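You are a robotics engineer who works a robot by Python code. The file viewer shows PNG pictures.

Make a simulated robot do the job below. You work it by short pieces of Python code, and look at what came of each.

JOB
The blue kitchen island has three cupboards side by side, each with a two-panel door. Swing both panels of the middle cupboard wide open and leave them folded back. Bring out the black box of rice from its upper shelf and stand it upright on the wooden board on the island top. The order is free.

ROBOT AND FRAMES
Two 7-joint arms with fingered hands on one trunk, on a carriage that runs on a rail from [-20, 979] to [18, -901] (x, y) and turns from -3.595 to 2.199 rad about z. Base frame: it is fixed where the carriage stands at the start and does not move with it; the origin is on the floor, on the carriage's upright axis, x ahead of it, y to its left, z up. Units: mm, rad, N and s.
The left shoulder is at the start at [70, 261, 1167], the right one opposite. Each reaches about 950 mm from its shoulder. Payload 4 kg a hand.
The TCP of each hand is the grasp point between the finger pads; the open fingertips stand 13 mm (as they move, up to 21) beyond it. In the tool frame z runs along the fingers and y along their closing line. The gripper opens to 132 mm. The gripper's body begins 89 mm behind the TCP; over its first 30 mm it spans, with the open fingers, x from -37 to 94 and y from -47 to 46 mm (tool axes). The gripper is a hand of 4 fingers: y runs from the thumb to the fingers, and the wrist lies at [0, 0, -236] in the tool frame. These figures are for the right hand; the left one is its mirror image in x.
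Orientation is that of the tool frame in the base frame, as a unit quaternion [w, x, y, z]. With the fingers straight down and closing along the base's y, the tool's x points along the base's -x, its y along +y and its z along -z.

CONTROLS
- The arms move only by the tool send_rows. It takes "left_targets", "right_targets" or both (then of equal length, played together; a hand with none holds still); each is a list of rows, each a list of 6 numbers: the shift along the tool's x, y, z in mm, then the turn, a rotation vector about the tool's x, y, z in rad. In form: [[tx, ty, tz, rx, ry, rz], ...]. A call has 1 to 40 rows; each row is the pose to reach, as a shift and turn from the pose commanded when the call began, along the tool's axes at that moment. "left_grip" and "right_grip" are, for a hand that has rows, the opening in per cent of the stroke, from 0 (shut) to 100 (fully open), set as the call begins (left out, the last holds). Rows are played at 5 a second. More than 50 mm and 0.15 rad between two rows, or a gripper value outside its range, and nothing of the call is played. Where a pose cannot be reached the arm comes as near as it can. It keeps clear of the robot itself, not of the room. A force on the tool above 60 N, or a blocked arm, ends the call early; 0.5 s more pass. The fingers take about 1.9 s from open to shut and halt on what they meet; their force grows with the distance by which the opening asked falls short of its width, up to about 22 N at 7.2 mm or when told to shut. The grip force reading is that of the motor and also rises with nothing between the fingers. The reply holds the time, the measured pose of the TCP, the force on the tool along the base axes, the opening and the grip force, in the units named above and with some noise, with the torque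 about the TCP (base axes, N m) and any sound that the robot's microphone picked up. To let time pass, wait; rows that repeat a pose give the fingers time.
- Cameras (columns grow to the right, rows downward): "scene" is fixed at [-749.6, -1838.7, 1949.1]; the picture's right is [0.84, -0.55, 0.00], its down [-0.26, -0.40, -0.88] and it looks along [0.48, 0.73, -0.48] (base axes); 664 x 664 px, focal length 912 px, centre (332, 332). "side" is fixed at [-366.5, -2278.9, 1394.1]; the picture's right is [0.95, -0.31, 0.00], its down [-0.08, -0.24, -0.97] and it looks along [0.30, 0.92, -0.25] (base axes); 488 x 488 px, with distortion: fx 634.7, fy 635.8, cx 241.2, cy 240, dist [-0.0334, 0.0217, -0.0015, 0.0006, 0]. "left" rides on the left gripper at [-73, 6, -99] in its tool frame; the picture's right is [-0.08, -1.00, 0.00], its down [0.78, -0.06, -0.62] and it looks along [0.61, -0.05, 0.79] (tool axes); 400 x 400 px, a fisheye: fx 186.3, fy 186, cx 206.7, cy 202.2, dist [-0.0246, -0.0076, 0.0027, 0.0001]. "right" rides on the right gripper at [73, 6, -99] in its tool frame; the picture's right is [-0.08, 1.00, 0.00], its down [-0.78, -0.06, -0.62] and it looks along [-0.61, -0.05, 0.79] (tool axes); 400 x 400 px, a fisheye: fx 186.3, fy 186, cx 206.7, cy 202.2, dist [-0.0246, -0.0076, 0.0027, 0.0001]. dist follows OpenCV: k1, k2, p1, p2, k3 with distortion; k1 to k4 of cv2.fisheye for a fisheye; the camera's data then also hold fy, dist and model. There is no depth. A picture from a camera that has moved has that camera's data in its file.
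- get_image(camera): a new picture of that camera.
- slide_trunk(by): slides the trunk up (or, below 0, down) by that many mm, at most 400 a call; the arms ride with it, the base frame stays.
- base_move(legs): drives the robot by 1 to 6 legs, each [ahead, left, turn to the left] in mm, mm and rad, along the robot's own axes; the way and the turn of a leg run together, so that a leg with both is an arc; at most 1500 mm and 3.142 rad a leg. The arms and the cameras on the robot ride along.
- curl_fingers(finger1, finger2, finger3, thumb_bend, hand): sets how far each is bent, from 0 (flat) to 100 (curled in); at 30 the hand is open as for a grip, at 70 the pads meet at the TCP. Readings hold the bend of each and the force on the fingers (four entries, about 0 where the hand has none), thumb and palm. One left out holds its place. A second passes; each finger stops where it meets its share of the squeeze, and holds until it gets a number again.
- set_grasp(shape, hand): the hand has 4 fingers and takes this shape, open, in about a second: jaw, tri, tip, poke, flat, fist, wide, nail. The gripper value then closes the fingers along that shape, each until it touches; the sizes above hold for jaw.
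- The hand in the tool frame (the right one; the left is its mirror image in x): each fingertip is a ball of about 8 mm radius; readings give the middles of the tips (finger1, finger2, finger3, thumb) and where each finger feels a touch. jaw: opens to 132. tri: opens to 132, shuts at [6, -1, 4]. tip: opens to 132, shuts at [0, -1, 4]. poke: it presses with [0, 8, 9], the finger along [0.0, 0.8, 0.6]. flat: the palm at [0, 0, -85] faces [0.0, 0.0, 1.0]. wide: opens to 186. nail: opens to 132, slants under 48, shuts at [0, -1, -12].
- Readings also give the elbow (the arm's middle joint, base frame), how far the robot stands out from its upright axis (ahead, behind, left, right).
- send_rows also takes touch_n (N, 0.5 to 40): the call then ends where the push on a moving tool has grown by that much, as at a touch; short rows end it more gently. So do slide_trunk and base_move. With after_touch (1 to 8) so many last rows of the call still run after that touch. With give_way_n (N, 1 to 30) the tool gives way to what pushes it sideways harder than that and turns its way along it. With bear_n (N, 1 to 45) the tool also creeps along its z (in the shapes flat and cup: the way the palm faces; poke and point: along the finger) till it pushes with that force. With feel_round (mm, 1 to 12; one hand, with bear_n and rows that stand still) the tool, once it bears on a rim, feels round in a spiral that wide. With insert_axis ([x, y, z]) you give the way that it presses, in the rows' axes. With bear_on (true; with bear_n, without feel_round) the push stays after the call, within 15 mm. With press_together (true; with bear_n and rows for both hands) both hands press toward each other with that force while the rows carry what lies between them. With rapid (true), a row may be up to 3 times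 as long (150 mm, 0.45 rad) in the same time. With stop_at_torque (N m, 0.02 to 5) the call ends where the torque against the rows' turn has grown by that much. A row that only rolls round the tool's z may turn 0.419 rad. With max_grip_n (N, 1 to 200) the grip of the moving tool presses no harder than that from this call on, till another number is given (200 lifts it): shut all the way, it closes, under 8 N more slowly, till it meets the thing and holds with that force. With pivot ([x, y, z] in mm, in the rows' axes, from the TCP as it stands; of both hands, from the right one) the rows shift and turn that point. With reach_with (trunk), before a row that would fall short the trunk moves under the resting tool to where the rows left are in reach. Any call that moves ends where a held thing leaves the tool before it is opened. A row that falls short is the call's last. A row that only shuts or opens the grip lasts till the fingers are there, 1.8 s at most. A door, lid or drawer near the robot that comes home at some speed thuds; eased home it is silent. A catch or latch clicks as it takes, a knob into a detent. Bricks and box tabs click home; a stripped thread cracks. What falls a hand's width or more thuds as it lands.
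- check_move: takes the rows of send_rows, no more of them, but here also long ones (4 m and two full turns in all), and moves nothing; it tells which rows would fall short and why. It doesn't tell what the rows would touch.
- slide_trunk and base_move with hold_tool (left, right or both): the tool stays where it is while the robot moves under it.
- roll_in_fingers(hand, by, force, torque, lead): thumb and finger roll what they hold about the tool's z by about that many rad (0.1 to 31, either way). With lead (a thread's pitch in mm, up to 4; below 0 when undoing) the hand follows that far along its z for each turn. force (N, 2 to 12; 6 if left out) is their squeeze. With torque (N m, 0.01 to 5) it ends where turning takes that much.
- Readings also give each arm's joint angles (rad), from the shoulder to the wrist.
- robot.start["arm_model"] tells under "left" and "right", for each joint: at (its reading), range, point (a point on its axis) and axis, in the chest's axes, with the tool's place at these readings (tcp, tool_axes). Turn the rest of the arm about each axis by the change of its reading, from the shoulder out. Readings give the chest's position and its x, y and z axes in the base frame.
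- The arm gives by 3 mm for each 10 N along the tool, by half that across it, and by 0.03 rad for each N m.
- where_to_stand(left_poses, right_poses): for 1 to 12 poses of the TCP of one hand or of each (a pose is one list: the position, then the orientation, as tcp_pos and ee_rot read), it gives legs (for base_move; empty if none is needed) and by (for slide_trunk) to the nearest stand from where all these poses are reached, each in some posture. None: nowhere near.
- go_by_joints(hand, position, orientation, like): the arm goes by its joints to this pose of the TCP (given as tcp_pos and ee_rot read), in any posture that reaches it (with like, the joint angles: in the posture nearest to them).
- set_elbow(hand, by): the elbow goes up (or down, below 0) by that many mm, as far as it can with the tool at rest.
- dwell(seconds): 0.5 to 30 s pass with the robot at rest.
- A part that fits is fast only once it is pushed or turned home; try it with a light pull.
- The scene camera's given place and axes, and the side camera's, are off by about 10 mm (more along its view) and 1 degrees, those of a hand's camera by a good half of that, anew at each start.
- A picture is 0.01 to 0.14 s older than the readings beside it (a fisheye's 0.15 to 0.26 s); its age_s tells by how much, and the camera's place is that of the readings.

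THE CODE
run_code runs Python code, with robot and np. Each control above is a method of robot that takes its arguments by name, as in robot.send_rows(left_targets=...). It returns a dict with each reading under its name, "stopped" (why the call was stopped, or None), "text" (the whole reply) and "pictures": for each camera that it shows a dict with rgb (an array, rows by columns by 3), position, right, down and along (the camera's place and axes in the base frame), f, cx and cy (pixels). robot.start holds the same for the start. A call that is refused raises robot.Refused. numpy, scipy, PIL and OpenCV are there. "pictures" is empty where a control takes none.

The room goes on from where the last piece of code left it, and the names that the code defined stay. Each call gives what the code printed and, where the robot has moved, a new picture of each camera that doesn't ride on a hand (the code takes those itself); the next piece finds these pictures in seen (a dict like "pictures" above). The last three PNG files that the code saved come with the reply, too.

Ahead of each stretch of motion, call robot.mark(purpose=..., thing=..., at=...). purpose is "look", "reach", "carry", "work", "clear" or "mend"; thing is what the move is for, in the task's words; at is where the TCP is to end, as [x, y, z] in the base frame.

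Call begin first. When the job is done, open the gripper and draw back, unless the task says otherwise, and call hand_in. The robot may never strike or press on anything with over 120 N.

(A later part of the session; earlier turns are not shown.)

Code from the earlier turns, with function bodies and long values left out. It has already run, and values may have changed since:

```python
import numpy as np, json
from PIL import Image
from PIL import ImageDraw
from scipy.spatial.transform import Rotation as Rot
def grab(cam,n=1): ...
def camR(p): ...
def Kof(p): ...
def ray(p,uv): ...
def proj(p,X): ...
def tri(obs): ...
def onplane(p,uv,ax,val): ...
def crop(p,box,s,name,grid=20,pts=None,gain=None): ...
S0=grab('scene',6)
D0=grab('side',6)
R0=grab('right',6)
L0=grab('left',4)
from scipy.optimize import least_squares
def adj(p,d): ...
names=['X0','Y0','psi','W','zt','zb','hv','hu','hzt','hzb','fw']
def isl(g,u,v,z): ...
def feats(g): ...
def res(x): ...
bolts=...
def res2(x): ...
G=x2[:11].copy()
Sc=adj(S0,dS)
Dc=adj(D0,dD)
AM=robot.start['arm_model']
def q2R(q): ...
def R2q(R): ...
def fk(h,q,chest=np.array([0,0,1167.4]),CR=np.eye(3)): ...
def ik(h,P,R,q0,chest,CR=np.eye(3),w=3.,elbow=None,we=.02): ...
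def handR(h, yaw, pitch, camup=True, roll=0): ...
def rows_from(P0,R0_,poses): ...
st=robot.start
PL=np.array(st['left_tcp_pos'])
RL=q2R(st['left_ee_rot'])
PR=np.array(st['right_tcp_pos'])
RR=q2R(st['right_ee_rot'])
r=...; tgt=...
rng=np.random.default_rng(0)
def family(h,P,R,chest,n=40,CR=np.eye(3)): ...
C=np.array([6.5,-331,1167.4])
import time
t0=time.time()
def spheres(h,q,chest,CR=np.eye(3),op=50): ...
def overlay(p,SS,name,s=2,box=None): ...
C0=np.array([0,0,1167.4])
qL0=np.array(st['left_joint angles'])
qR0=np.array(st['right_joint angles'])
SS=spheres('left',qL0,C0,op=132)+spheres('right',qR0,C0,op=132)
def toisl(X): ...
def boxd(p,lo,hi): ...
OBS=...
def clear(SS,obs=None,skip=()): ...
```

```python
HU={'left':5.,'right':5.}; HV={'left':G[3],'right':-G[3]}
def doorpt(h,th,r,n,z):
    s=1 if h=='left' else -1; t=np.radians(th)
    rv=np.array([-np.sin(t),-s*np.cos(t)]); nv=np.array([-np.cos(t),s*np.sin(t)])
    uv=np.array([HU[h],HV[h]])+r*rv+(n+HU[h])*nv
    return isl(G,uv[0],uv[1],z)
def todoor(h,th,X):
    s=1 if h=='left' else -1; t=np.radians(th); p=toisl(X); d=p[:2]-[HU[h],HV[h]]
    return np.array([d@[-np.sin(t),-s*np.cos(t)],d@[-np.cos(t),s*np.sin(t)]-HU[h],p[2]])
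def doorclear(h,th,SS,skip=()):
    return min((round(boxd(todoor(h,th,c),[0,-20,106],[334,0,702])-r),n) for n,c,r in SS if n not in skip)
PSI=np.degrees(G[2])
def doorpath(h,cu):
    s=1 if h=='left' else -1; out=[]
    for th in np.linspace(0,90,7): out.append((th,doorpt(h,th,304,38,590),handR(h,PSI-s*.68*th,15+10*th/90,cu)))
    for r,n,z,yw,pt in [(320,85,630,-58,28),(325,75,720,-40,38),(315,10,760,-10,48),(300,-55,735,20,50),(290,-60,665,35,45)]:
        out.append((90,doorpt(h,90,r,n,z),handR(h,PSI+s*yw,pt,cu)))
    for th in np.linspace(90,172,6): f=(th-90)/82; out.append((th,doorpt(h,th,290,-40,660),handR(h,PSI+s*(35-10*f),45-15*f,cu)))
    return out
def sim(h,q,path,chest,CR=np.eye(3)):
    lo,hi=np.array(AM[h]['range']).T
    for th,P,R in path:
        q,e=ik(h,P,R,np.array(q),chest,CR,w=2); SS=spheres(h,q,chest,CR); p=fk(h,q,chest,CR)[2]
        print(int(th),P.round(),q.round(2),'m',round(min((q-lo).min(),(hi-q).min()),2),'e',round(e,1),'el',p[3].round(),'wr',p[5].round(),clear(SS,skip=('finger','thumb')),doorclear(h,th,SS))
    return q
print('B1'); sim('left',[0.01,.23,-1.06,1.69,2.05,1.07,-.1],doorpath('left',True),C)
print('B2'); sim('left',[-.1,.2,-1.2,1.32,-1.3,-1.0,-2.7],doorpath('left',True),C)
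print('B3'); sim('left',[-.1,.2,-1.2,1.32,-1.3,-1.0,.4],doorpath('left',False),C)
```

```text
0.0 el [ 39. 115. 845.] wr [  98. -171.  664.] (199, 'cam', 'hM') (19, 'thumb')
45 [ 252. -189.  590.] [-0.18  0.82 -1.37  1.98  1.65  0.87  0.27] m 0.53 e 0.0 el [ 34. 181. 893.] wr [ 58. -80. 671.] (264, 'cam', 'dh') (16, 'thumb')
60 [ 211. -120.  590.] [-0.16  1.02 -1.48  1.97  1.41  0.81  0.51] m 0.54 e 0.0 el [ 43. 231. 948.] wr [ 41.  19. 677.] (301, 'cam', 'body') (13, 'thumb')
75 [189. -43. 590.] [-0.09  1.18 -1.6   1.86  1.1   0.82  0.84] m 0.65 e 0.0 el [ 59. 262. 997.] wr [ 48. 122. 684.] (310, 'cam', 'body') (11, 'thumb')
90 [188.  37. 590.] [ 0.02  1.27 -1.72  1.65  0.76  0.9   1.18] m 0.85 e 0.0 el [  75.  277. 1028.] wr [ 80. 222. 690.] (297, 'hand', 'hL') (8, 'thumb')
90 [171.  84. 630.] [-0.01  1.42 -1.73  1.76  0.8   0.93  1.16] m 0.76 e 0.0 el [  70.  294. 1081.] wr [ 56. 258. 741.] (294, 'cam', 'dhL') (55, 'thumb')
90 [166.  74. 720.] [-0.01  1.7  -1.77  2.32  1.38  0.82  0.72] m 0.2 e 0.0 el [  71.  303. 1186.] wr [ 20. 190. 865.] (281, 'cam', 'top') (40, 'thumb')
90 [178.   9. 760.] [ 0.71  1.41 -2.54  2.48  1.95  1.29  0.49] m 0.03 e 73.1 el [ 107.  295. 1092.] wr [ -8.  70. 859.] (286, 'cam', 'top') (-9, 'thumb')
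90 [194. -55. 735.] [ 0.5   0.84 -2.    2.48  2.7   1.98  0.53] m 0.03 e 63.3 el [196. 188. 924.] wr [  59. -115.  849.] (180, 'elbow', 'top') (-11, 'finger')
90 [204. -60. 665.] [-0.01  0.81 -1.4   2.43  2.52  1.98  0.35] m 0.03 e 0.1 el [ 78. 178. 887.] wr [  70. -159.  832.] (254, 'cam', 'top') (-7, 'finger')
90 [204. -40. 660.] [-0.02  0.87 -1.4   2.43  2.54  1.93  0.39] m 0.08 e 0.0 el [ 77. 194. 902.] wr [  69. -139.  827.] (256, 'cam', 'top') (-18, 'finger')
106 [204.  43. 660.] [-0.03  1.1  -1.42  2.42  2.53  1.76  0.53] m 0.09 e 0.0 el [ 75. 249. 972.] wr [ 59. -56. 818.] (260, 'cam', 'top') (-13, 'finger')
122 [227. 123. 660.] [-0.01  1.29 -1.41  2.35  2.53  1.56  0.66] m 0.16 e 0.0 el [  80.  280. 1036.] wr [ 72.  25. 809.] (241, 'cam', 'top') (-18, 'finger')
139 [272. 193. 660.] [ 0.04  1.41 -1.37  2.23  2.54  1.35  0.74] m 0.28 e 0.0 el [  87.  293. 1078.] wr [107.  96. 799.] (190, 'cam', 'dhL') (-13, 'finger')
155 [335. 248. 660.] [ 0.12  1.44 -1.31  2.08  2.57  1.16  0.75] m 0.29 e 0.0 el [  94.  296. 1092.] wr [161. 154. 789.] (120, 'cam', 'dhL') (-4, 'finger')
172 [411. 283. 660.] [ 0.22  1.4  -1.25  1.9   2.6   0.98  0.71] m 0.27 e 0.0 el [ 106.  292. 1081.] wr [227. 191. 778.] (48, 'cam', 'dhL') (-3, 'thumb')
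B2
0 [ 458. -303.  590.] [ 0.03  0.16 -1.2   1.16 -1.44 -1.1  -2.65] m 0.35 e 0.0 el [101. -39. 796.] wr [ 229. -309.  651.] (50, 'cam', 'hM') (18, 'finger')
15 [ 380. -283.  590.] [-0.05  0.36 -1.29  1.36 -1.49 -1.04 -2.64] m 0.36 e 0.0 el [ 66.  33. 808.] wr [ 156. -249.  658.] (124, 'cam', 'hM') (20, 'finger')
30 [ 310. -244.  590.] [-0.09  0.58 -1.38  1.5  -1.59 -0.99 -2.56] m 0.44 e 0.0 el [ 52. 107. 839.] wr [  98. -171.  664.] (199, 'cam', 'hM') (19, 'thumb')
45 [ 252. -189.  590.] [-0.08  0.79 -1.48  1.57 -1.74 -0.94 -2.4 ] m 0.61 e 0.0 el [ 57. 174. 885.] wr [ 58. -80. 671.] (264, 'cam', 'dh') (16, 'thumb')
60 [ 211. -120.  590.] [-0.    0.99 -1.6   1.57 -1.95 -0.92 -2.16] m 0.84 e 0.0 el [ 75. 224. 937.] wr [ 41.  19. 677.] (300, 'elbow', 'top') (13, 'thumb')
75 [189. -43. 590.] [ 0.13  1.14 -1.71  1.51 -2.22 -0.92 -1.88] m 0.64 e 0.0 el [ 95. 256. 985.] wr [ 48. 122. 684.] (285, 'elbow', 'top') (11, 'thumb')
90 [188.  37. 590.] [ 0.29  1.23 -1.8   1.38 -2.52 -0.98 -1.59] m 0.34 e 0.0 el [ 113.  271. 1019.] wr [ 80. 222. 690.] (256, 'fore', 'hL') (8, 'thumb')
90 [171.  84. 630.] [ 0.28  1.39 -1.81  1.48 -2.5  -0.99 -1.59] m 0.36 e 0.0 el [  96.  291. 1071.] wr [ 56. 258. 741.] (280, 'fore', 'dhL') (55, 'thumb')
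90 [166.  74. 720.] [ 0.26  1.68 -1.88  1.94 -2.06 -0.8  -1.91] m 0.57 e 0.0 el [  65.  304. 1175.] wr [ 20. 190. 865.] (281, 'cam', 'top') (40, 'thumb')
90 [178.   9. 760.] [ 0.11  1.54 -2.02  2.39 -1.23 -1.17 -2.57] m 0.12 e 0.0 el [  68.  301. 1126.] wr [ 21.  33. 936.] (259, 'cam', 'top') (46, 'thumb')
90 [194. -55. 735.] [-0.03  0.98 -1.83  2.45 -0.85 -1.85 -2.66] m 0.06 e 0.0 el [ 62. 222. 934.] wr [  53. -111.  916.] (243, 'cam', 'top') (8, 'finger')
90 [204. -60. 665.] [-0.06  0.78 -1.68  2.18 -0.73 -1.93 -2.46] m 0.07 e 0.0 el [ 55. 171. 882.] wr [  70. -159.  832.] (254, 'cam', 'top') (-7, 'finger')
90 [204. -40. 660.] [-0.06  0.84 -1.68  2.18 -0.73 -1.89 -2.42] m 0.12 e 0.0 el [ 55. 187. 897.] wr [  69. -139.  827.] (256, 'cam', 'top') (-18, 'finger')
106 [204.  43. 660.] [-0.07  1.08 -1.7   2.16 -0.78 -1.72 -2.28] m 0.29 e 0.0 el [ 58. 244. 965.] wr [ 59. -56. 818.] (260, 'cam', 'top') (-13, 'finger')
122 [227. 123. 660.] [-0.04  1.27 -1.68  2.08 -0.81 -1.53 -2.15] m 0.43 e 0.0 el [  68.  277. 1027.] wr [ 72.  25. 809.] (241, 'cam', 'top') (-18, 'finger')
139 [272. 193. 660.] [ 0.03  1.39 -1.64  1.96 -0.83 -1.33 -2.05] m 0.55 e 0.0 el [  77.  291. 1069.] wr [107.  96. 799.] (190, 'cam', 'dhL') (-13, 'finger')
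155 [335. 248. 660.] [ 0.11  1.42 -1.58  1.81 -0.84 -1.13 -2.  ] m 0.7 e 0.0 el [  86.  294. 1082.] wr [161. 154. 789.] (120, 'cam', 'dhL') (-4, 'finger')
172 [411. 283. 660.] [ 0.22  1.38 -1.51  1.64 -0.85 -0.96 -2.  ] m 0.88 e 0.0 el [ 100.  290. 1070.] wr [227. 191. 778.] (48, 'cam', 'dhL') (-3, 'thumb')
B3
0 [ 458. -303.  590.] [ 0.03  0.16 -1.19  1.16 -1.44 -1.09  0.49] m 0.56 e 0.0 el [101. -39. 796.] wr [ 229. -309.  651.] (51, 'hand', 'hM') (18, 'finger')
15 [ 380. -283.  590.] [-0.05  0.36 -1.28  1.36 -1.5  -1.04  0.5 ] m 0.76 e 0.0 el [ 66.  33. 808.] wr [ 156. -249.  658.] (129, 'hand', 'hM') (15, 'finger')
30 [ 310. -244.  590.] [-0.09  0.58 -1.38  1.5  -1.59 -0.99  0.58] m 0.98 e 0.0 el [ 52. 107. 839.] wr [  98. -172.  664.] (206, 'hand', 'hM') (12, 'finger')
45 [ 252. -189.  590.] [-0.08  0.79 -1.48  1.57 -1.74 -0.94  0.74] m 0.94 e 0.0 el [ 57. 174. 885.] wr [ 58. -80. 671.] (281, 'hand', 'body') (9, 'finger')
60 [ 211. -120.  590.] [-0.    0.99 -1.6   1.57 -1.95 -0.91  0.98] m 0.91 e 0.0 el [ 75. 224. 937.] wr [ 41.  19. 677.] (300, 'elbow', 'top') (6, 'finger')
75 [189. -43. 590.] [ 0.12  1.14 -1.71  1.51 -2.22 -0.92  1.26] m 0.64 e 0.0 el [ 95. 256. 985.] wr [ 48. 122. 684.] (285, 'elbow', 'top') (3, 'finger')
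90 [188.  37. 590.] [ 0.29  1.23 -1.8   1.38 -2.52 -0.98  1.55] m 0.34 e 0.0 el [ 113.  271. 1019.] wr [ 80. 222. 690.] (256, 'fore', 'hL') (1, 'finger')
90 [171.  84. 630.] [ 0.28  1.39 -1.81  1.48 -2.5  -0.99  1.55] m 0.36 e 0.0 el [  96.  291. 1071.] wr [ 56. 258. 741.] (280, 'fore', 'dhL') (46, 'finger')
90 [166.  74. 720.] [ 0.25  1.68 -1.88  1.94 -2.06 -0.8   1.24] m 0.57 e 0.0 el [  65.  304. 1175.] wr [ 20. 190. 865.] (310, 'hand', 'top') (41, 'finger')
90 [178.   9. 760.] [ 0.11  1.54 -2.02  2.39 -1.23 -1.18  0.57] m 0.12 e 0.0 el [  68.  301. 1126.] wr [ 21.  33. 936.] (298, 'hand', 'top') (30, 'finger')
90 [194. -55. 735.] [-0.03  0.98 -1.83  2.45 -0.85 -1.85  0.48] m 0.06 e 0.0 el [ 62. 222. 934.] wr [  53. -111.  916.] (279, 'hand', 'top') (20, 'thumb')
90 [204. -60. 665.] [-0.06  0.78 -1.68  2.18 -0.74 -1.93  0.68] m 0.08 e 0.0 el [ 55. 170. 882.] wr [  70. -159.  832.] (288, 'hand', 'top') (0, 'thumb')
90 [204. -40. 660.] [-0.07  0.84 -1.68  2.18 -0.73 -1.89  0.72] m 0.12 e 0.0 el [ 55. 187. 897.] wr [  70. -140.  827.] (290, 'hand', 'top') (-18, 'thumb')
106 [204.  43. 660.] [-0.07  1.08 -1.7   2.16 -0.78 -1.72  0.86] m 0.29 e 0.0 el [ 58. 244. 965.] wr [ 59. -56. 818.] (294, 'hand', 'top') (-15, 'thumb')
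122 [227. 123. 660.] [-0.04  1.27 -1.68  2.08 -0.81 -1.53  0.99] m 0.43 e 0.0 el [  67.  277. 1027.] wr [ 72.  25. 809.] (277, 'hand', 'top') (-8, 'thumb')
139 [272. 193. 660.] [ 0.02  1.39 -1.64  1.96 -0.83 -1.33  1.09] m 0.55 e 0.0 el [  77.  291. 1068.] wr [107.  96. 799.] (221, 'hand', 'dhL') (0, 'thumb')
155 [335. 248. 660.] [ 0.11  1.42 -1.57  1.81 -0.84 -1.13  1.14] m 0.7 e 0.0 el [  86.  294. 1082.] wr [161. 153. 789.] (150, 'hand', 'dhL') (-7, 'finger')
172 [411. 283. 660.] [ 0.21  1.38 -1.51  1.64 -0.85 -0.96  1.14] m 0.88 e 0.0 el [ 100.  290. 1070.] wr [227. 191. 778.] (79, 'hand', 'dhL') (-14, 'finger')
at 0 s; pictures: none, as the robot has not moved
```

```python
def show(r,hs=('left','right')):
    print('t',r['t'],'stopped',r['stopped'],'base',r.get('robot x, y, heading'),'chest',r.get('chest position'),r.get('trunk travel left (down, up)'))
    for h in hs:
        if h+'_tcp_pos' in r:
            R=q2R(r[h+'_ee_rot']); z=R[:,2]
            print(h,r[h+'_tcp_pos'],'yaw %.1f pitch %.1f'%(np.degrees(np.arctan2(z[1],z[0])),np.degrees(-np.arcsin(z[2]))),'F',r[h+'_force'],'T',r[h+'_torque'],'op',r[h+'_opening'],'gf',r[h+'_gripper_force'],'ff',r[h+'_finger forces'])
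            print('    q',r[h+'_joint angles'],'el',r[h+'_elbow'])
    for k in r:
        if k not in KNOWN: print('  *',k,r[k])
KNOWN=set(robot.start.keys())
LAST=dict(robot.start)
def upd(r):
    LAST.update({k:v for k,v in r.items() if k!='pictures'}); return r
robot.mark(purpose='reach',thing='left panel of the middle cupboard',at=[338,-377,806])
r=upd(robot.base_move(legs=[[6.7,-331,0]])); show(r); print(r['text'])
```

```text
t 2.6 stopped None base [6.7, -330.3, -0.008] chest [6.1, -327.9, 1168.4] [-645.0, 295.0]
left [339.1, -376.5, 806.8] yaw 44.9 pitch 89.8 F [0.6, 0.6, 0.5] T [0.06, 0.0, 0.01] op 131.7 gf 0.0 ff [0.1, 0.1, 0.0, 0.1, 0.0, 0.1]
    q [1.157, 0.124, -1.522, 1.864, -1.967, 1.682, 0.138] el [419.7, -53.0, 1016.2]
right [339.2, -850.0, 791.8] yaw 89.8 pitch 89.9 F [-0.2, 0.1, 0.1] T [0.0, -0.01, 0.0] op 131.9 gf 0.1 ff [0.0, 0.1, 0.0, 0.0, 0.1, 0.1]
    q [-0.29, 2.0, -0.56, 2.334, 1.244, -0.668, -0.712] el [136.8, -936.5, 1295.1]
t: 2.6
left_tcp_pos: [339.1, -376.5, 806.8]
left_ee_rot: [0.001, 0.002, 1.0, 0.001]
left_force: [0.6, 0.6, 0.5]
left_torque: [0.06, 0.0, 0.01]
left_opening: 131.7
left_gripper_force: 0.0
left_shape: jaw
left_bend: [30.0, 30.0, 30.0, 30.0]
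left_finger forces: [0.1, 0.1, 0.0, 0.1, 0.0, 0.1]
left_fingertips: [[-23.5, 74.1, 4.8], [0.1, 73.7, 4.2], [23.9, 74.3, 4.6], [0.1, -75.7, 3.7]]
left_joint angles: [1.157, 0.124, -1.522, 1.864, -1.967, 1.682, 0.138]
left_elbow: [419.7, -53.0, 1016.2]
right_tcp_pos: [339.2, -850.0, 791.8]
right_ee_rot: [0.0, 0.003, 1.0, 0.001]
right_force: [-0.2, 0.1, 0.1]
right_torque: [0.0, -0.01, 0.0]
right_opening: 131.9
right_gripper_force: 0.1
right_shape: jaw
right_bend: [30.0, 30.0, 30.0, 30.0]
right_finger forces: [0.0, 0.1, 0.0, 0.0, 0.1, 0.1]
right_fingertips: [[23.3, 73.9, 4.6], [0.2, 73.9, 4.9], [-22.8, 73.7, 6.1], [-0.5, -74.7, 3.9]]
right_joint angles: [-0.29, 2.0, -0.56, 2.334, 1.244, -0.668, -0.712]
right_elbow: [136.8, -936.5, 1295.1]
trunk travel left (down, up): [-645.0, 295.0]
robot x, y, heading: [6.7, -330.3, -0.008]
stands out: [487.0, 219.0, 1519.0, 787.0]
chest position: [6.1, -327.9, 1168.4]
chest axes: [[1.0, -0.0063, -0.0002], [0.0063, 1.0, 0.0007], [0.0002, -0.0007, 1.0]]
at 3 s; pictures: scene, side
```

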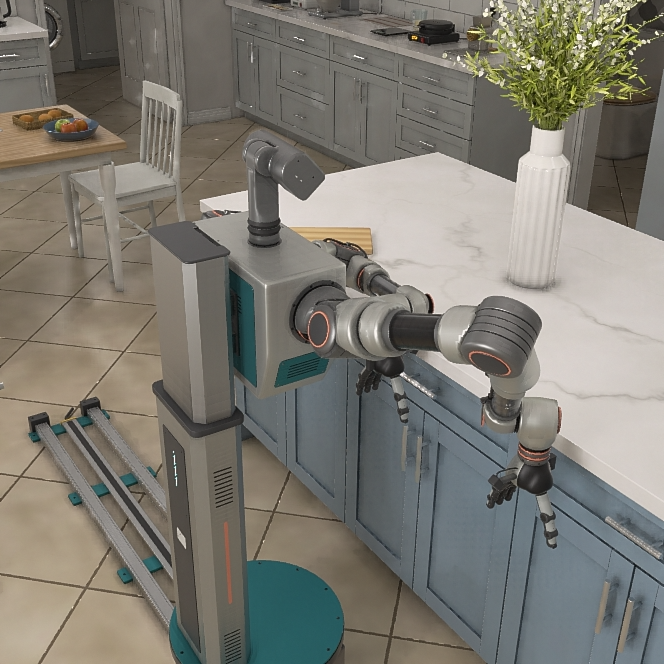

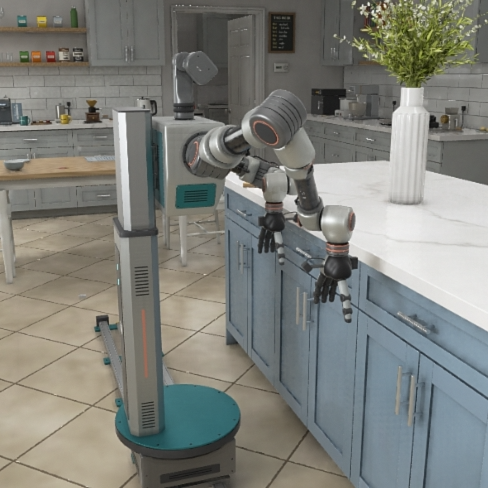

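```python
S1=grab('scene',4); D1=grab('side',4); R1=grab('right',5); L1=grab('left',5)
crop(R1,(0,100,400,360),3,'a.png'); crop(L1,(60,0,360,130),4,'b.png'); crop(S1,(190,180,420,290),5,'c.png',grid=10)
C=np.array([6.5,-329.5,1167.6])
def doorpath(h,cu):
    s=1 if h=='left' else -1; out=[]
    for th in np.linspace(0,92,3): out.append((th,doorpt(h,th,304,38,590),handR(h,PSI-s*.66*th,15+5*th/90,cu)))
    for r,n,z,yw,pt in [(325,80,595,-55,20),(375,60,605,-35,22),(395,-10,615,-12,25),(360,-70,625,3,27),(295,-72,630,10,28)]:
        out.append((92,doorpt(h,92,r,n,z),handR(h,PSI+s*yw,pt,cu)))
    for th in np.linspace(92,172,4): f=(th-92)/80; out.append((th,doorpt(h,th,290,-55+15*f,630),handR(h,PSI+s*(10+15*f),28-5*f,cu)))
    return out
print('R B1'); sim('right',[0.01,.23,-1.06,1.69,2.05,1.07,-.1],doorpath('right',True),C)
print('L B2'); sim('left',[-.1,.2,-1.2,1.32,-1.3,-1.0,-2.7],doorpath('left',True),C)
```

```text
R B1
0 [ 459. -362.  590.] [ 0.02  0.23 -1.11  1.6   1.9   1.05  0.04] m 0.63 e 0.0 el [  98. -648.  799.] wr [ 231. -368.  651.] (50, 'cam', 'hM') (18, 'finger')
46 [ 257. -491.  590.] [-0.14  0.86 -1.42  1.94  1.53  0.87  0.4 ] m 0.57 e 0.0 el [  44. -853.  903.] wr [  65. -610.  661.] (273, 'cam', 'dh') (15, 'thumb')
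92 [ 209. -726.  590.] [ 0.13  1.22 -1.82  1.46  0.66  1.09  1.33] m 0.74 e 0.0 el [  90. -931. 1013.] wr [ 105. -922.  671.] (291, 'hand', 'hR') (7, 'thumb')
92 [ 191. -769.  595.] [ 0.06  1.24 -1.82  1.4   0.74  1.21  1.32] m 0.74 e 0.0 el [  78. -933. 1017.] wr [  68. -954.  676.] (303, 'hand', 'hR') (48, 'thumb')
92 [ 140. -752.  605.] [-0.12  1.25 -1.8   1.66  1.13  1.27  1.  ] m 0.74 e 0.0 el [  52. -934. 1021.] wr [ -37. -882.  694.] (365, 'elbow', 'top') (54, 'thumb')
92 [ 115. -684.  615.] [-0.24  1.12 -1.73  1.95  1.52  1.43  0.65] m 0.56 e 0.0 el [  26. -912.  984.] wr [ -93. -733.  715.] (382, 'elbow', 'top') (37, 'finger')
92 [ 147. -622.  625.] [-0.24  0.97 -1.63  2.12  1.76  1.55  0.43] m 0.39 e 0.0 el [  19. -879.  937.] wr [ -64. -616.  732.] (374, 'cam', 'top') (12, 'finger')
92 [ 211. -616.  630.] [-0.15  0.94 -1.52  2.2   1.97  1.56  0.34] m 0.31 e 0.0 el [  42. -873.  925.] wr [   5. -585.  741.] (310, 'cam', 'top') (8, 'finger')
92 [ 217. -632.  630.] [-0.14  0.98 -1.52  2.2   1.98  1.54  0.38] m 0.31 e 0.0 el [  46. -882.  936.] wr [  11. -601.  741.] (304, 'cam', 'top') (-9, 'finger')
118 [ 237. -771.  630.] [-0.12  1.21 -1.48  2.12  2.03  1.46  0.69] m 0.39 e 0.0 el [  60. -928. 1008.] wr [  31. -722.  735.] (293, 'cam', 'top') (-13, 'finger')
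145 [ 318. -885.  630.] [ 0.    1.32 -1.37  1.95  2.18  1.25  0.87] m 0.56 e 0.0 el [  83. -944. 1046.] wr [ 114. -817.  729.] (192, 'cam', 'dhR') (-6, 'finger')
172 [ 442. -949.  630.] [ 0.21  1.26 -1.26  1.71  2.38  0.99  0.81] m 0.48 e 0.0 el [ 116. -937. 1031.] wr [ 243. -862.  722.] (69, 'cam', 'dhR') (-4, 'thumb')
L B2
0 [ 458. -303.  590.] [ 0.04  0.16 -1.2   1.15 -1.44 -1.1  -2.65] m 0.35 e 0.0 el [101. -38. 796.] wr [ 229. -309.  651.] (50, 'cam', 'hM') (18, 'finger')
46 [ 249. -184.  590.] [-0.06  0.78 -1.53  1.53 -1.77 -1.   -2.35] m 0.65 e 0.0 el [ 62. 172. 882.] wr [ 52. -75. 661.] (273, 'cam', 'dh') (15, 'thumb')
92 [189.  48. 590.] [ 0.29  1.18 -1.84  1.26 -2.5  -1.14 -1.58] m 0.36 e 0.0 el [ 117.  264. 1002.] wr [ 76. 239. 671.] (257, 'elbow', 'top') (7, 'thumb')
92 [169.  90. 595.] [ 0.19  1.19 -1.83  1.18 -2.41 -1.27 -1.59] m 0.46 e 0.0 el [ 100.  267. 1004.] wr [ 37. 269. 676.] (282, 'elbow', 'top') (48, 'thumb')
92 [118.  71. 605.] [-0.07  1.17 -1.79  1.32 -2.01 -1.36 -1.85] m 0.65 e 0.0 el [ 57. 263. 995.] wr [-64. 192. 693.] (324, 'elbow', 'top') (54, 'thumb')
92 [ 98.   1. 615.] [-0.28  1.02 -1.72  1.54 -1.63 -1.5  -2.16] m 0.51 e 0.0 el [ 11. 232. 956.] wr [-113.   40.  715.] (362, 'upper', 'top') (37, 'finger')
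92 [132. -59. 625.] [-0.31  0.86 -1.63  1.7  -1.42 -1.58 -2.38] m 0.43 e 0.0 el [ -8. 193. 914.] wr [-78. -76. 732.] (369, 'upper', 'top') (12, 'finger')
92 [197. -62. 630.] [-0.25  0.83 -1.55  1.81 -1.27 -1.56 -2.47] m 0.44 e 0.0 el [  9. 186. 903.] wr [  -7. -103.  741.] (310, 'cam', 'top') (8, 'finger')
92 [202. -45. 630.] [-0.25  0.88 -1.55  1.81 -1.26 -1.55 -2.44] m 0.46 e 0.0 el [ 13. 198. 913.] wr [ -2. -86. 741.] (304, 'cam', 'top') (-9, 'finger')
118 [214.  95. 630.] [-0.25  1.12 -1.51  1.76 -1.22 -1.49 -2.13] m 0.52 e 0.0 el [ 31. 254. 984.] wr [ 11.  35. 735.] (293, 'cam', 'top') (-13, 'finger')
145 [290. 213. 630.] [-0.15  1.27 -1.43  1.64 -1.12 -1.3  -1.93] m 0.71 e 0.0 el [  60.  278. 1027.] wr [ 90. 134. 729.] (192, 'cam', 'dhL') (-6, 'finger')
172 [411. 283. 630.] [ 0.04  1.24 -1.33  1.46 -0.99 -1.04 -1.94] m 0.97 e 0.0 el [  90.  274. 1018.] wr [216. 186. 722.] (69, 'cam', 'dhL') (-4, 'thumb')
at 3 s; pictures: a.png, b.png, c.png
```

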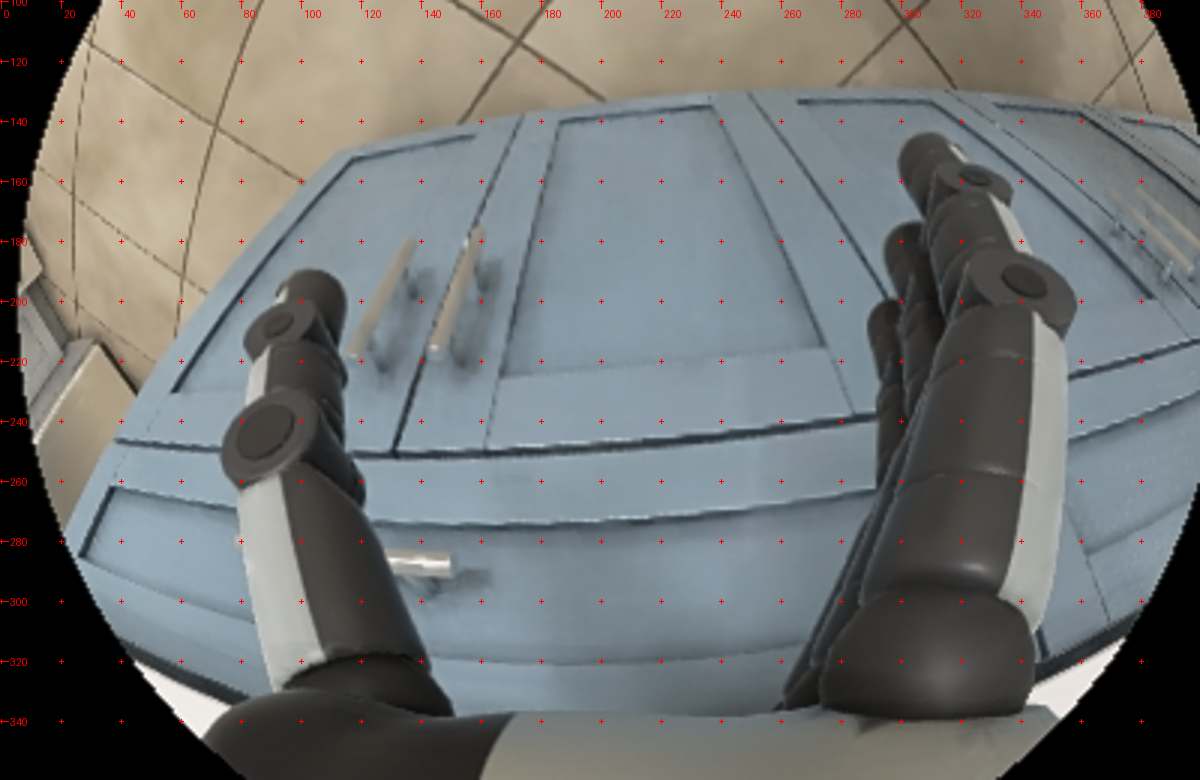

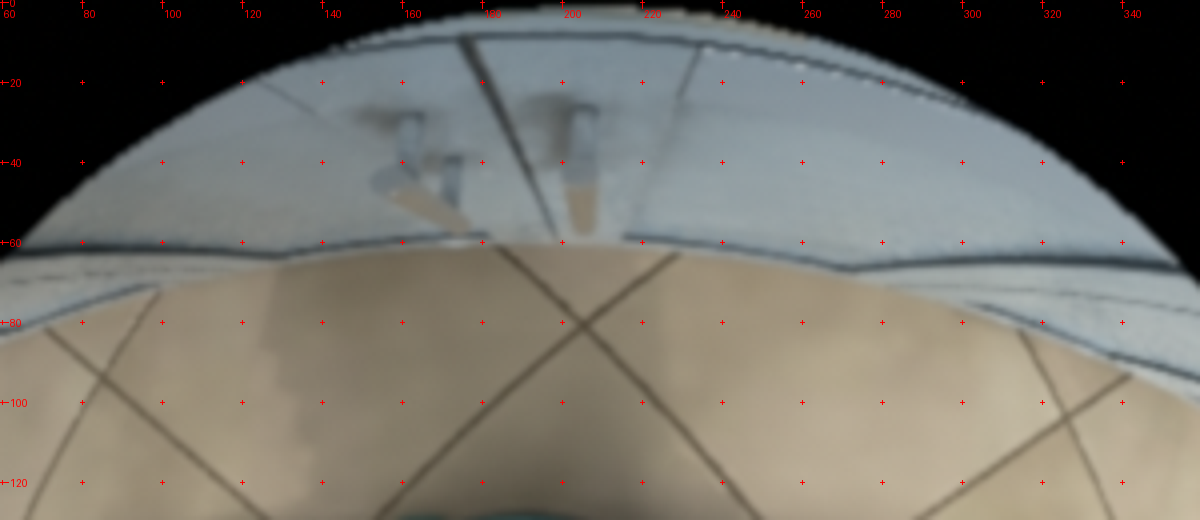

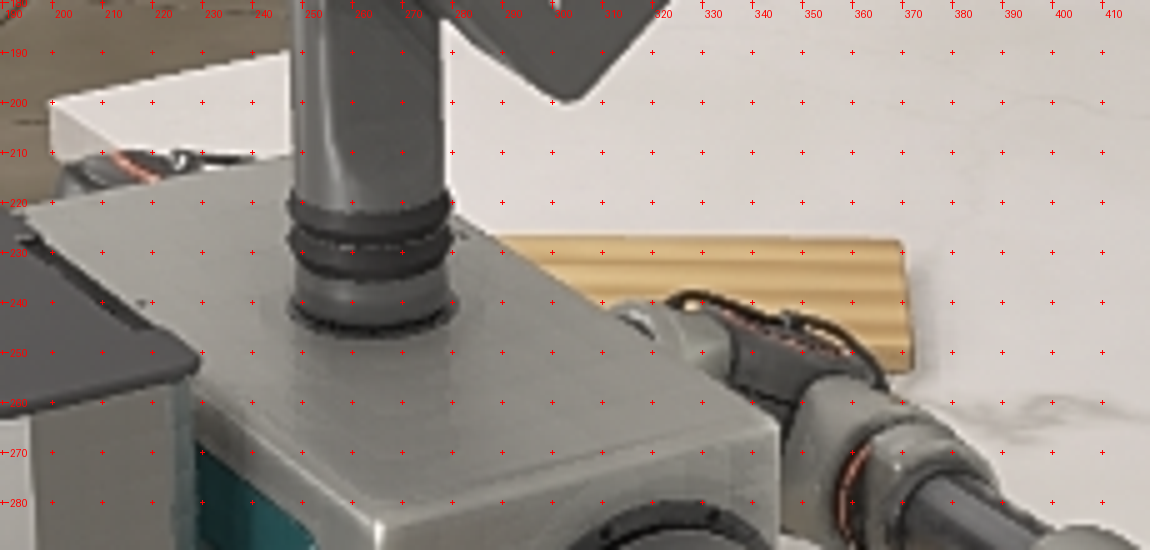

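```python
def adjc(p,d):
    q=dict(p); R=camR(p); Rm=R@Rot.from_rotvec(d[3:6]).as_matrix()
    q['position']=np.array(p['position'])+R@d[:3]; q['right'],q['down'],q['along']=Rm.T; return q
VIEWS={'S':(S0,'S'),'D':(D0,'D'),'R':(R0,'R'),'L':(L0,'L'),'R1':(R1,'R'),'L1':(L1,'L')}
CI={'S':0,'D':1,'R':2,'L':3}
def feats2(g,e):
    X0,Y0,psi,W,zt,zb,hv,hu,hzt,hzb,fw=g; I=lambda *a:isl(g,*a)
    F=feats(g)+[(I(0,-2*W,zt),dict(R1=(131.5,251.5))),(I(0,-2*W,zb),dict(R1=(173.5,138))),(I(0,-W,zb),dict(R1=(250,130.5),L1=(273,66.5))),(I(0,W,zb),dict(L1=(128,63.5))),
      (I(-hu,-2*W-hv,hzt),dict(R1=(118.3,218))),(I(-hu,-2*W-hv,hzb),dict(R1=(135.7,179.5))),(I(-hu,-2*W+hv,hzt),dict(R1=(145.3,216))),(I(-hu,-2*W+hv,hzb),dict(R1=(158.3,176.5))),
      (I(-hu,-hv,hzb),dict(R1=(370,162.5),L1=(205.5,56))),(I(-hu,hv,hzb),dict(R1=(382,163),L1=(174.5,56))),(I(-hu,-hv,hzt),dict(L1=(204.7,42.5))),(I(-hu,hv,hzt),dict(L1=(156,44.5))),
      (I(0,0,zb),dict(L1=(199,59))),(I(0,0,zt-2),dict(L1=(176,9)))]
    for a,o in bolts.items():
        t=np.radians(a); F.append((np.array([e[0]*np.cos(t),e[0]*np.sin(t),e[1]]),o))
    F.append((np.r_[e[2:4],0],dict(S=(272.5,511),D=(233.5,382.7),L1=(85,94))))
    F.append((np.r_[e[4:6],0],dict(S=(390.3,636),D=(287,460),R=(239.5,106),L1=(205.5,80.5),R1=(301,105.5))))
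    F.append((e[6:9],dict(S=(199.7,200),D=(208.7,169.5))))
    return F
EXTRA=lambda g,e:[]
def res3(x):
    g=x[:11]; cams={k:adjc(p,x[11+6*CI[c]:17+6*CI[c]]) for k,(p,c) in VIEWS.items()}; r=[]
    for X,o in feats2(g,x[35:])+EXTRA(g,x[35:]):
        for k,uv in o.items(): r+=list((proj(cams[k],X)-uv)/0.7)
    for i,(a,b) in enumerate([(12,.017),(12,.017),(4,.009),(4,.009)]):
        r+=list(x[11+6*i:14+6*i]/a)+list(x[14+6*i:17+6*i]/b)
    return np.array(r)
def refit(x0):
    global G,CAL,X3,PSI
    sol=least_squares(res3,x0,x_scale='jac',loss='soft_l1'); X3=sol.x; cov=np.linalg.inv(sol.jac.T@sol.jac)
    print([(n,round(a,4),round(s,4)) for n,a,s in zip(names,X3.tolist(),np.sqrt(np.diag(cov)).tolist())])
    print(X3[11:35].reshape(4,6),X3[35:]); G=X3[:11].copy(); PSI=np.degrees(G[2])
    CAL={n:X3[11+6*i:17+6*i].copy() for i,n in enumerate(['scene','side','right','left'])}
    r=res3(X3)*.7; print(np.round(r[-130:],1))
refit(np.r_[G,np.zeros(24),203,246,389,280,405,-366,430,850,912])
```

```text
[('X0', 497.8817, 1.5672), ('Y0', -330.1541, 1.9332), ('psi', 0.0224, 0.0025), ('W', 332.9416, 0.9136), ('zt', 701.3389, 1.622), ('zb', 105.3058, 3.2347), ('hv', 30.055, 0.4409), ('hu', 37.7657, 0.946), ('hzt', 655.4674, 1.5676), ('hzb', 516.1015, 1.7522), ('fw', 57.4368, 0.9955)]
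[[-10.869 -18.995   5.55    0.009  -0.001  -0.015]
 [  3.284   1.15   -5.653  -0.005  -0.012   0.   ]
 [  9.673   2.819   4.922  -0.002  -0.005   0.015]
 [ -5.147   1.885   3.825  -0.001   0.003  -0.   ]] [ 202.701  247.885  388.785  280.623  405.054 -363.951  420.408  789.047  921.964]
[-0.2  0.6 -1.1 -0.5  1.4  0.4  0.6 -0.1  6.   4.  -7.1  2.8 -2.4  1.5  0.7  0.9 -1.6  1.3  0.7  0.5 -0.5  0.2 -0.3  0.1 -2.3 -0.1 -0.5  0.2 -0.3  0.5  0.1
  0.2 -0.1  0.8  0.2 -1.   0.1 -0.3 -0.3 -0.4 -0.1  0.3  0.3 -0.6 -0.3 -0.3 -0.3  0.3  0.  -0.3 -0.3 -0.1 -0.1  0.1  0.  -0.1  0.1  0.  -0.   0.2 -0.1 -0.
  0.2  0.2 -0.   0.2  0.1 -0.1  0.1 -0.1  0.2 -0.4 -0.7 -0.4 -0.2  0.1  0.1 -0.3 -0.4 -0.3  0.1 -0.1  0.1 -0.2  0.1 -0.3  0.1  0.  -0.4  0.3 -0.2 -0.3  0.
 -0.6 -0.3  0.2 -0.8 -0.4  0.3  0.3  0.5  1.6 -0.2  0.2  0.3 -0.2 -0.6 -1.1  0.3  0.4 -0.1 -0.6  0.2  0.1 -0.3 -0.2 -0.5  0.   1.7  0.5  0.9 -0.1 -0.4  1.2
 -0.9  0.3  0.7 -0.1  0.2 -0. ]
at 3 s; pictures: none, as the robot has not moved
```

```python
def cal(p,n): return adjc(p,CAL[n])
Sc=cal(S1,'scene'); Dc=cal(D1,'side')
T,R,p,a=fk('left',qL0,C); T2,R2,p2,a2=fk('right',qR0,C)
def cyl(c,ax,r,l0,l1):
    e1=np.cross(ax,[0,1,0.1]);e1/=np.linalg.norm(e1);e2=np.cross(ax,e1)
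    return [c+ax*l+r*(np.cos(t)*e1+np.sin(t)*e2) for l in (l0,l1) for t in np.linspace(0,6.28,16)]
pts=cyl(p[3],a[3],47,-65,65)+cyl(p2[3],a2[3],47,-65,65)+[isl(G,-50,v,918) for v in range(-1000,1101,100)]+[isl(G,-50,v,878) for v in range(-1000,1101,100)]
crop(Dc,(190,80,350,240),7,'a.png',grid=None,pts=proj(Dc,pts)); crop(Sc,(300,210,664,540),3,'b.png',grid=None,pts=proj(Sc,pts))
for z in (905,910,915,920,925): print(z,toisl(onplane(Sc,(660,502),2,z)),toisl(onplane(Dc,(430,282),2,z)),toisl(onplane(Sc,(199.7,200),2,z)),toisl(onplane(Dc,(208.7,169.5),2,z)))
```

```text
905 [ -35.803 -707.753  905.   ] [ -16.888 -708.14   905.   ] [ -31.201 1163.82   905.   ] [ -25.286 1223.233  905.   ]
910 [ -41.692 -711.319  910.   ] [ -25.978 -720.678  910.   ] [ -37.112 1151.409  910.   ] [ -34.29  1190.963  910.   ]
915 [ -47.582 -714.886  915.   ] [ -35.068 -733.217  915.   ] [ -43.023 1138.998  915.   ] [ -43.294 1158.693  915.   ]
920 [ -53.471 -718.453  920.   ] [ -44.157 -745.755  920.   ] [ -48.934 1126.587  920.   ] [ -52.298 1126.423  920.   ]
925 [ -59.36 -722.02  925.  ] [ -53.247 -758.293  925.   ] [ -54.845 1114.176  925.   ] [ -61.302 1094.153  925.   ]
at 3 s; pictures: a.png, b.png
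```

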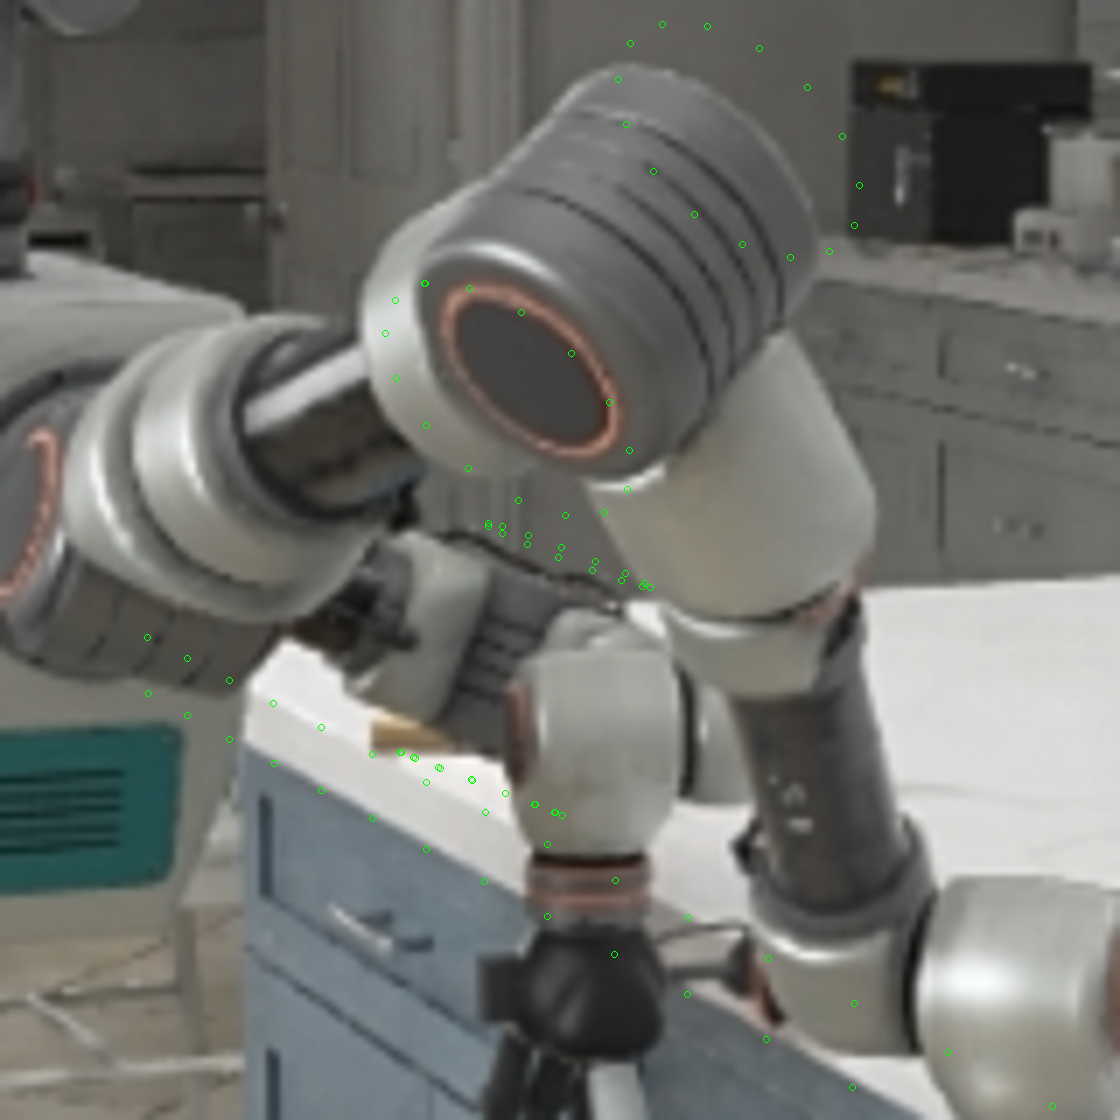

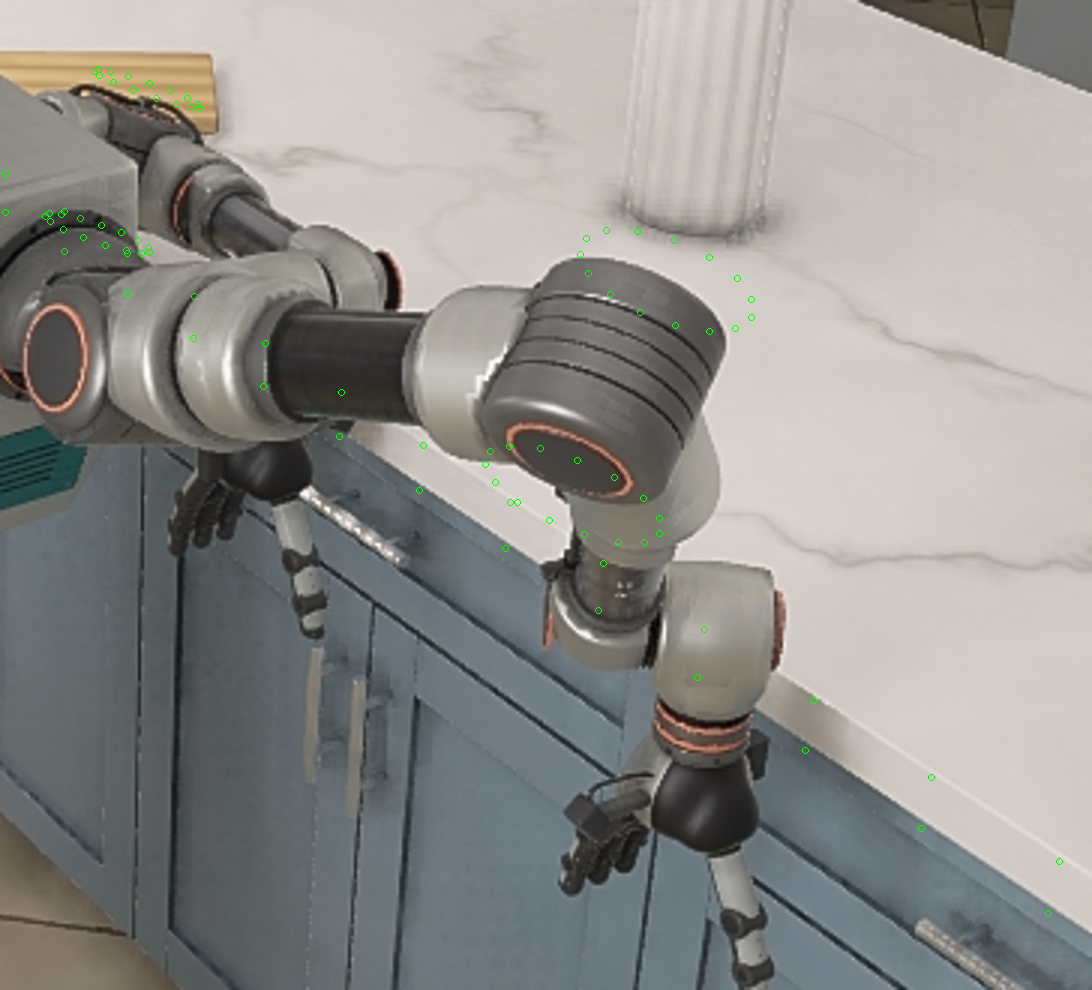

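```python
OBS['top']=([-52,-1300,875],[1000,1300,921])
HV={'left':G[3],'right':-G[3]}
C=np.array([6.5,-329.5,1217.6])
Rg=handR('left',PSI-3,18); Pg=doorpt('left',0,G[3]-30,38-4,586); Ppre=Pg-Rg[:,2]*115
q1,e=ik('left',Ppre,Rg,np.array([-.1,.25,-1.2,1.3,-1.35,-1.15,-2.65]),C,w=1); print(Pg,Ppre,q1,e)
worst=99
for t in np.linspace(0,1,15):
    q=qL0+(q1-qL0)*t; T,R,p,a=fk('left',q,C); c=clear(spheres('left',q,C,op=132)); worst=min(worst,c[0]); print('   ',T.round(),R[:,2].round(2),p[3].round(),c)
if worst>15:
    robot.mark(purpose='reach',thing='handle of the left panel',at=[float(v) for v in Ppre])
    r=upd(robot.slide_trunk(by=50)); show(r,['left'])
    r=upd(robot.go_by_joints(hand='left',position=[float(v) for v in Ppre],orientation=R2q(Rg),like=[float(v) for v in q1])); show(r)
    L2=grab('left',4); crop(L2,(0,0,400,400),3,'a.png',pts=proj(cal(L2,'left'),[isl(G,-38,v,z) for v in(-30,30) for z in(516,655)]))
```

```text
[ 463.218 -300.923  586.   ] [ 353.896 -297.647  621.537] [-0.097  0.242 -1.292  1.245 -1.482 -1.169 -2.626] 0.0010206262596792331
    [ 339. -375.  857.] [ 0.  0. -1.] [ 419.  -53. 1069.] (25, 'cam', 'top')
    [ 312. -421.  840.] [-0.14 -0.19 -0.97] [ 405.  -50. 1039.] (26, 'cam', 'top')
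    [ 291. -466.  833.] [-0.24 -0.38 -0.89] [ 387.  -47. 1011.] (27, 'elbow', 'top')
    [ 280. -507.  833.] [-0.29 -0.56 -0.77] [368. -44. 985.] (7, 'elbow', 'top')
    [ 279. -541.  837.] [-0.29 -0.72 -0.63] [346. -41. 960.] (4, 'elbow', 'top')
    [ 289. -567.  841.] [-0.23 -0.84 -0.49] [322. -37. 938.] (4, 'fore', 'top')
    [ 308. -583.  841.] [-0.11 -0.93 -0.36] [296. -34. 917.] (17, 'fore', 'top')
    [ 333. -587.  834.] [ 0.04 -0.97 -0.25] [269. -31. 899.] (25, 'cam', 'top')
    [ 361. -579.  819.] [ 0.22 -0.96 -0.18] [240. -28. 884.] (20, 'cam', 'top')
    [ 386. -557.  796.] [ 0.41 -0.9  -0.14] [210. -25. 871.] (29, 'cam', 'top')
    [ 405. -523.  764.] [ 0.59 -0.79 -0.14] [179. -21. 861.] (36, 'finger', 'body')
    [ 413. -478.  727.] [ 0.75 -0.64 -0.18] [147. -18. 854.] (32, 'finger', 'body')
    [ 408. -423.  688.] [ 0.86 -0.46 -0.22] [115. -15. 850.] (5, 'finger', 'hM')
    [ 389. -362.  652.] [ 0.93 -0.25 -0.27] [ 82. -12. 848.] (30, 'finger', 'hM')
    [ 354. -298.  622.] [ 0.95 -0.03 -0.31] [ 49.  -8. 850.] (89, 'thumb', 'hM')
at 3 s; pictures: none, as the robot has not moved
```

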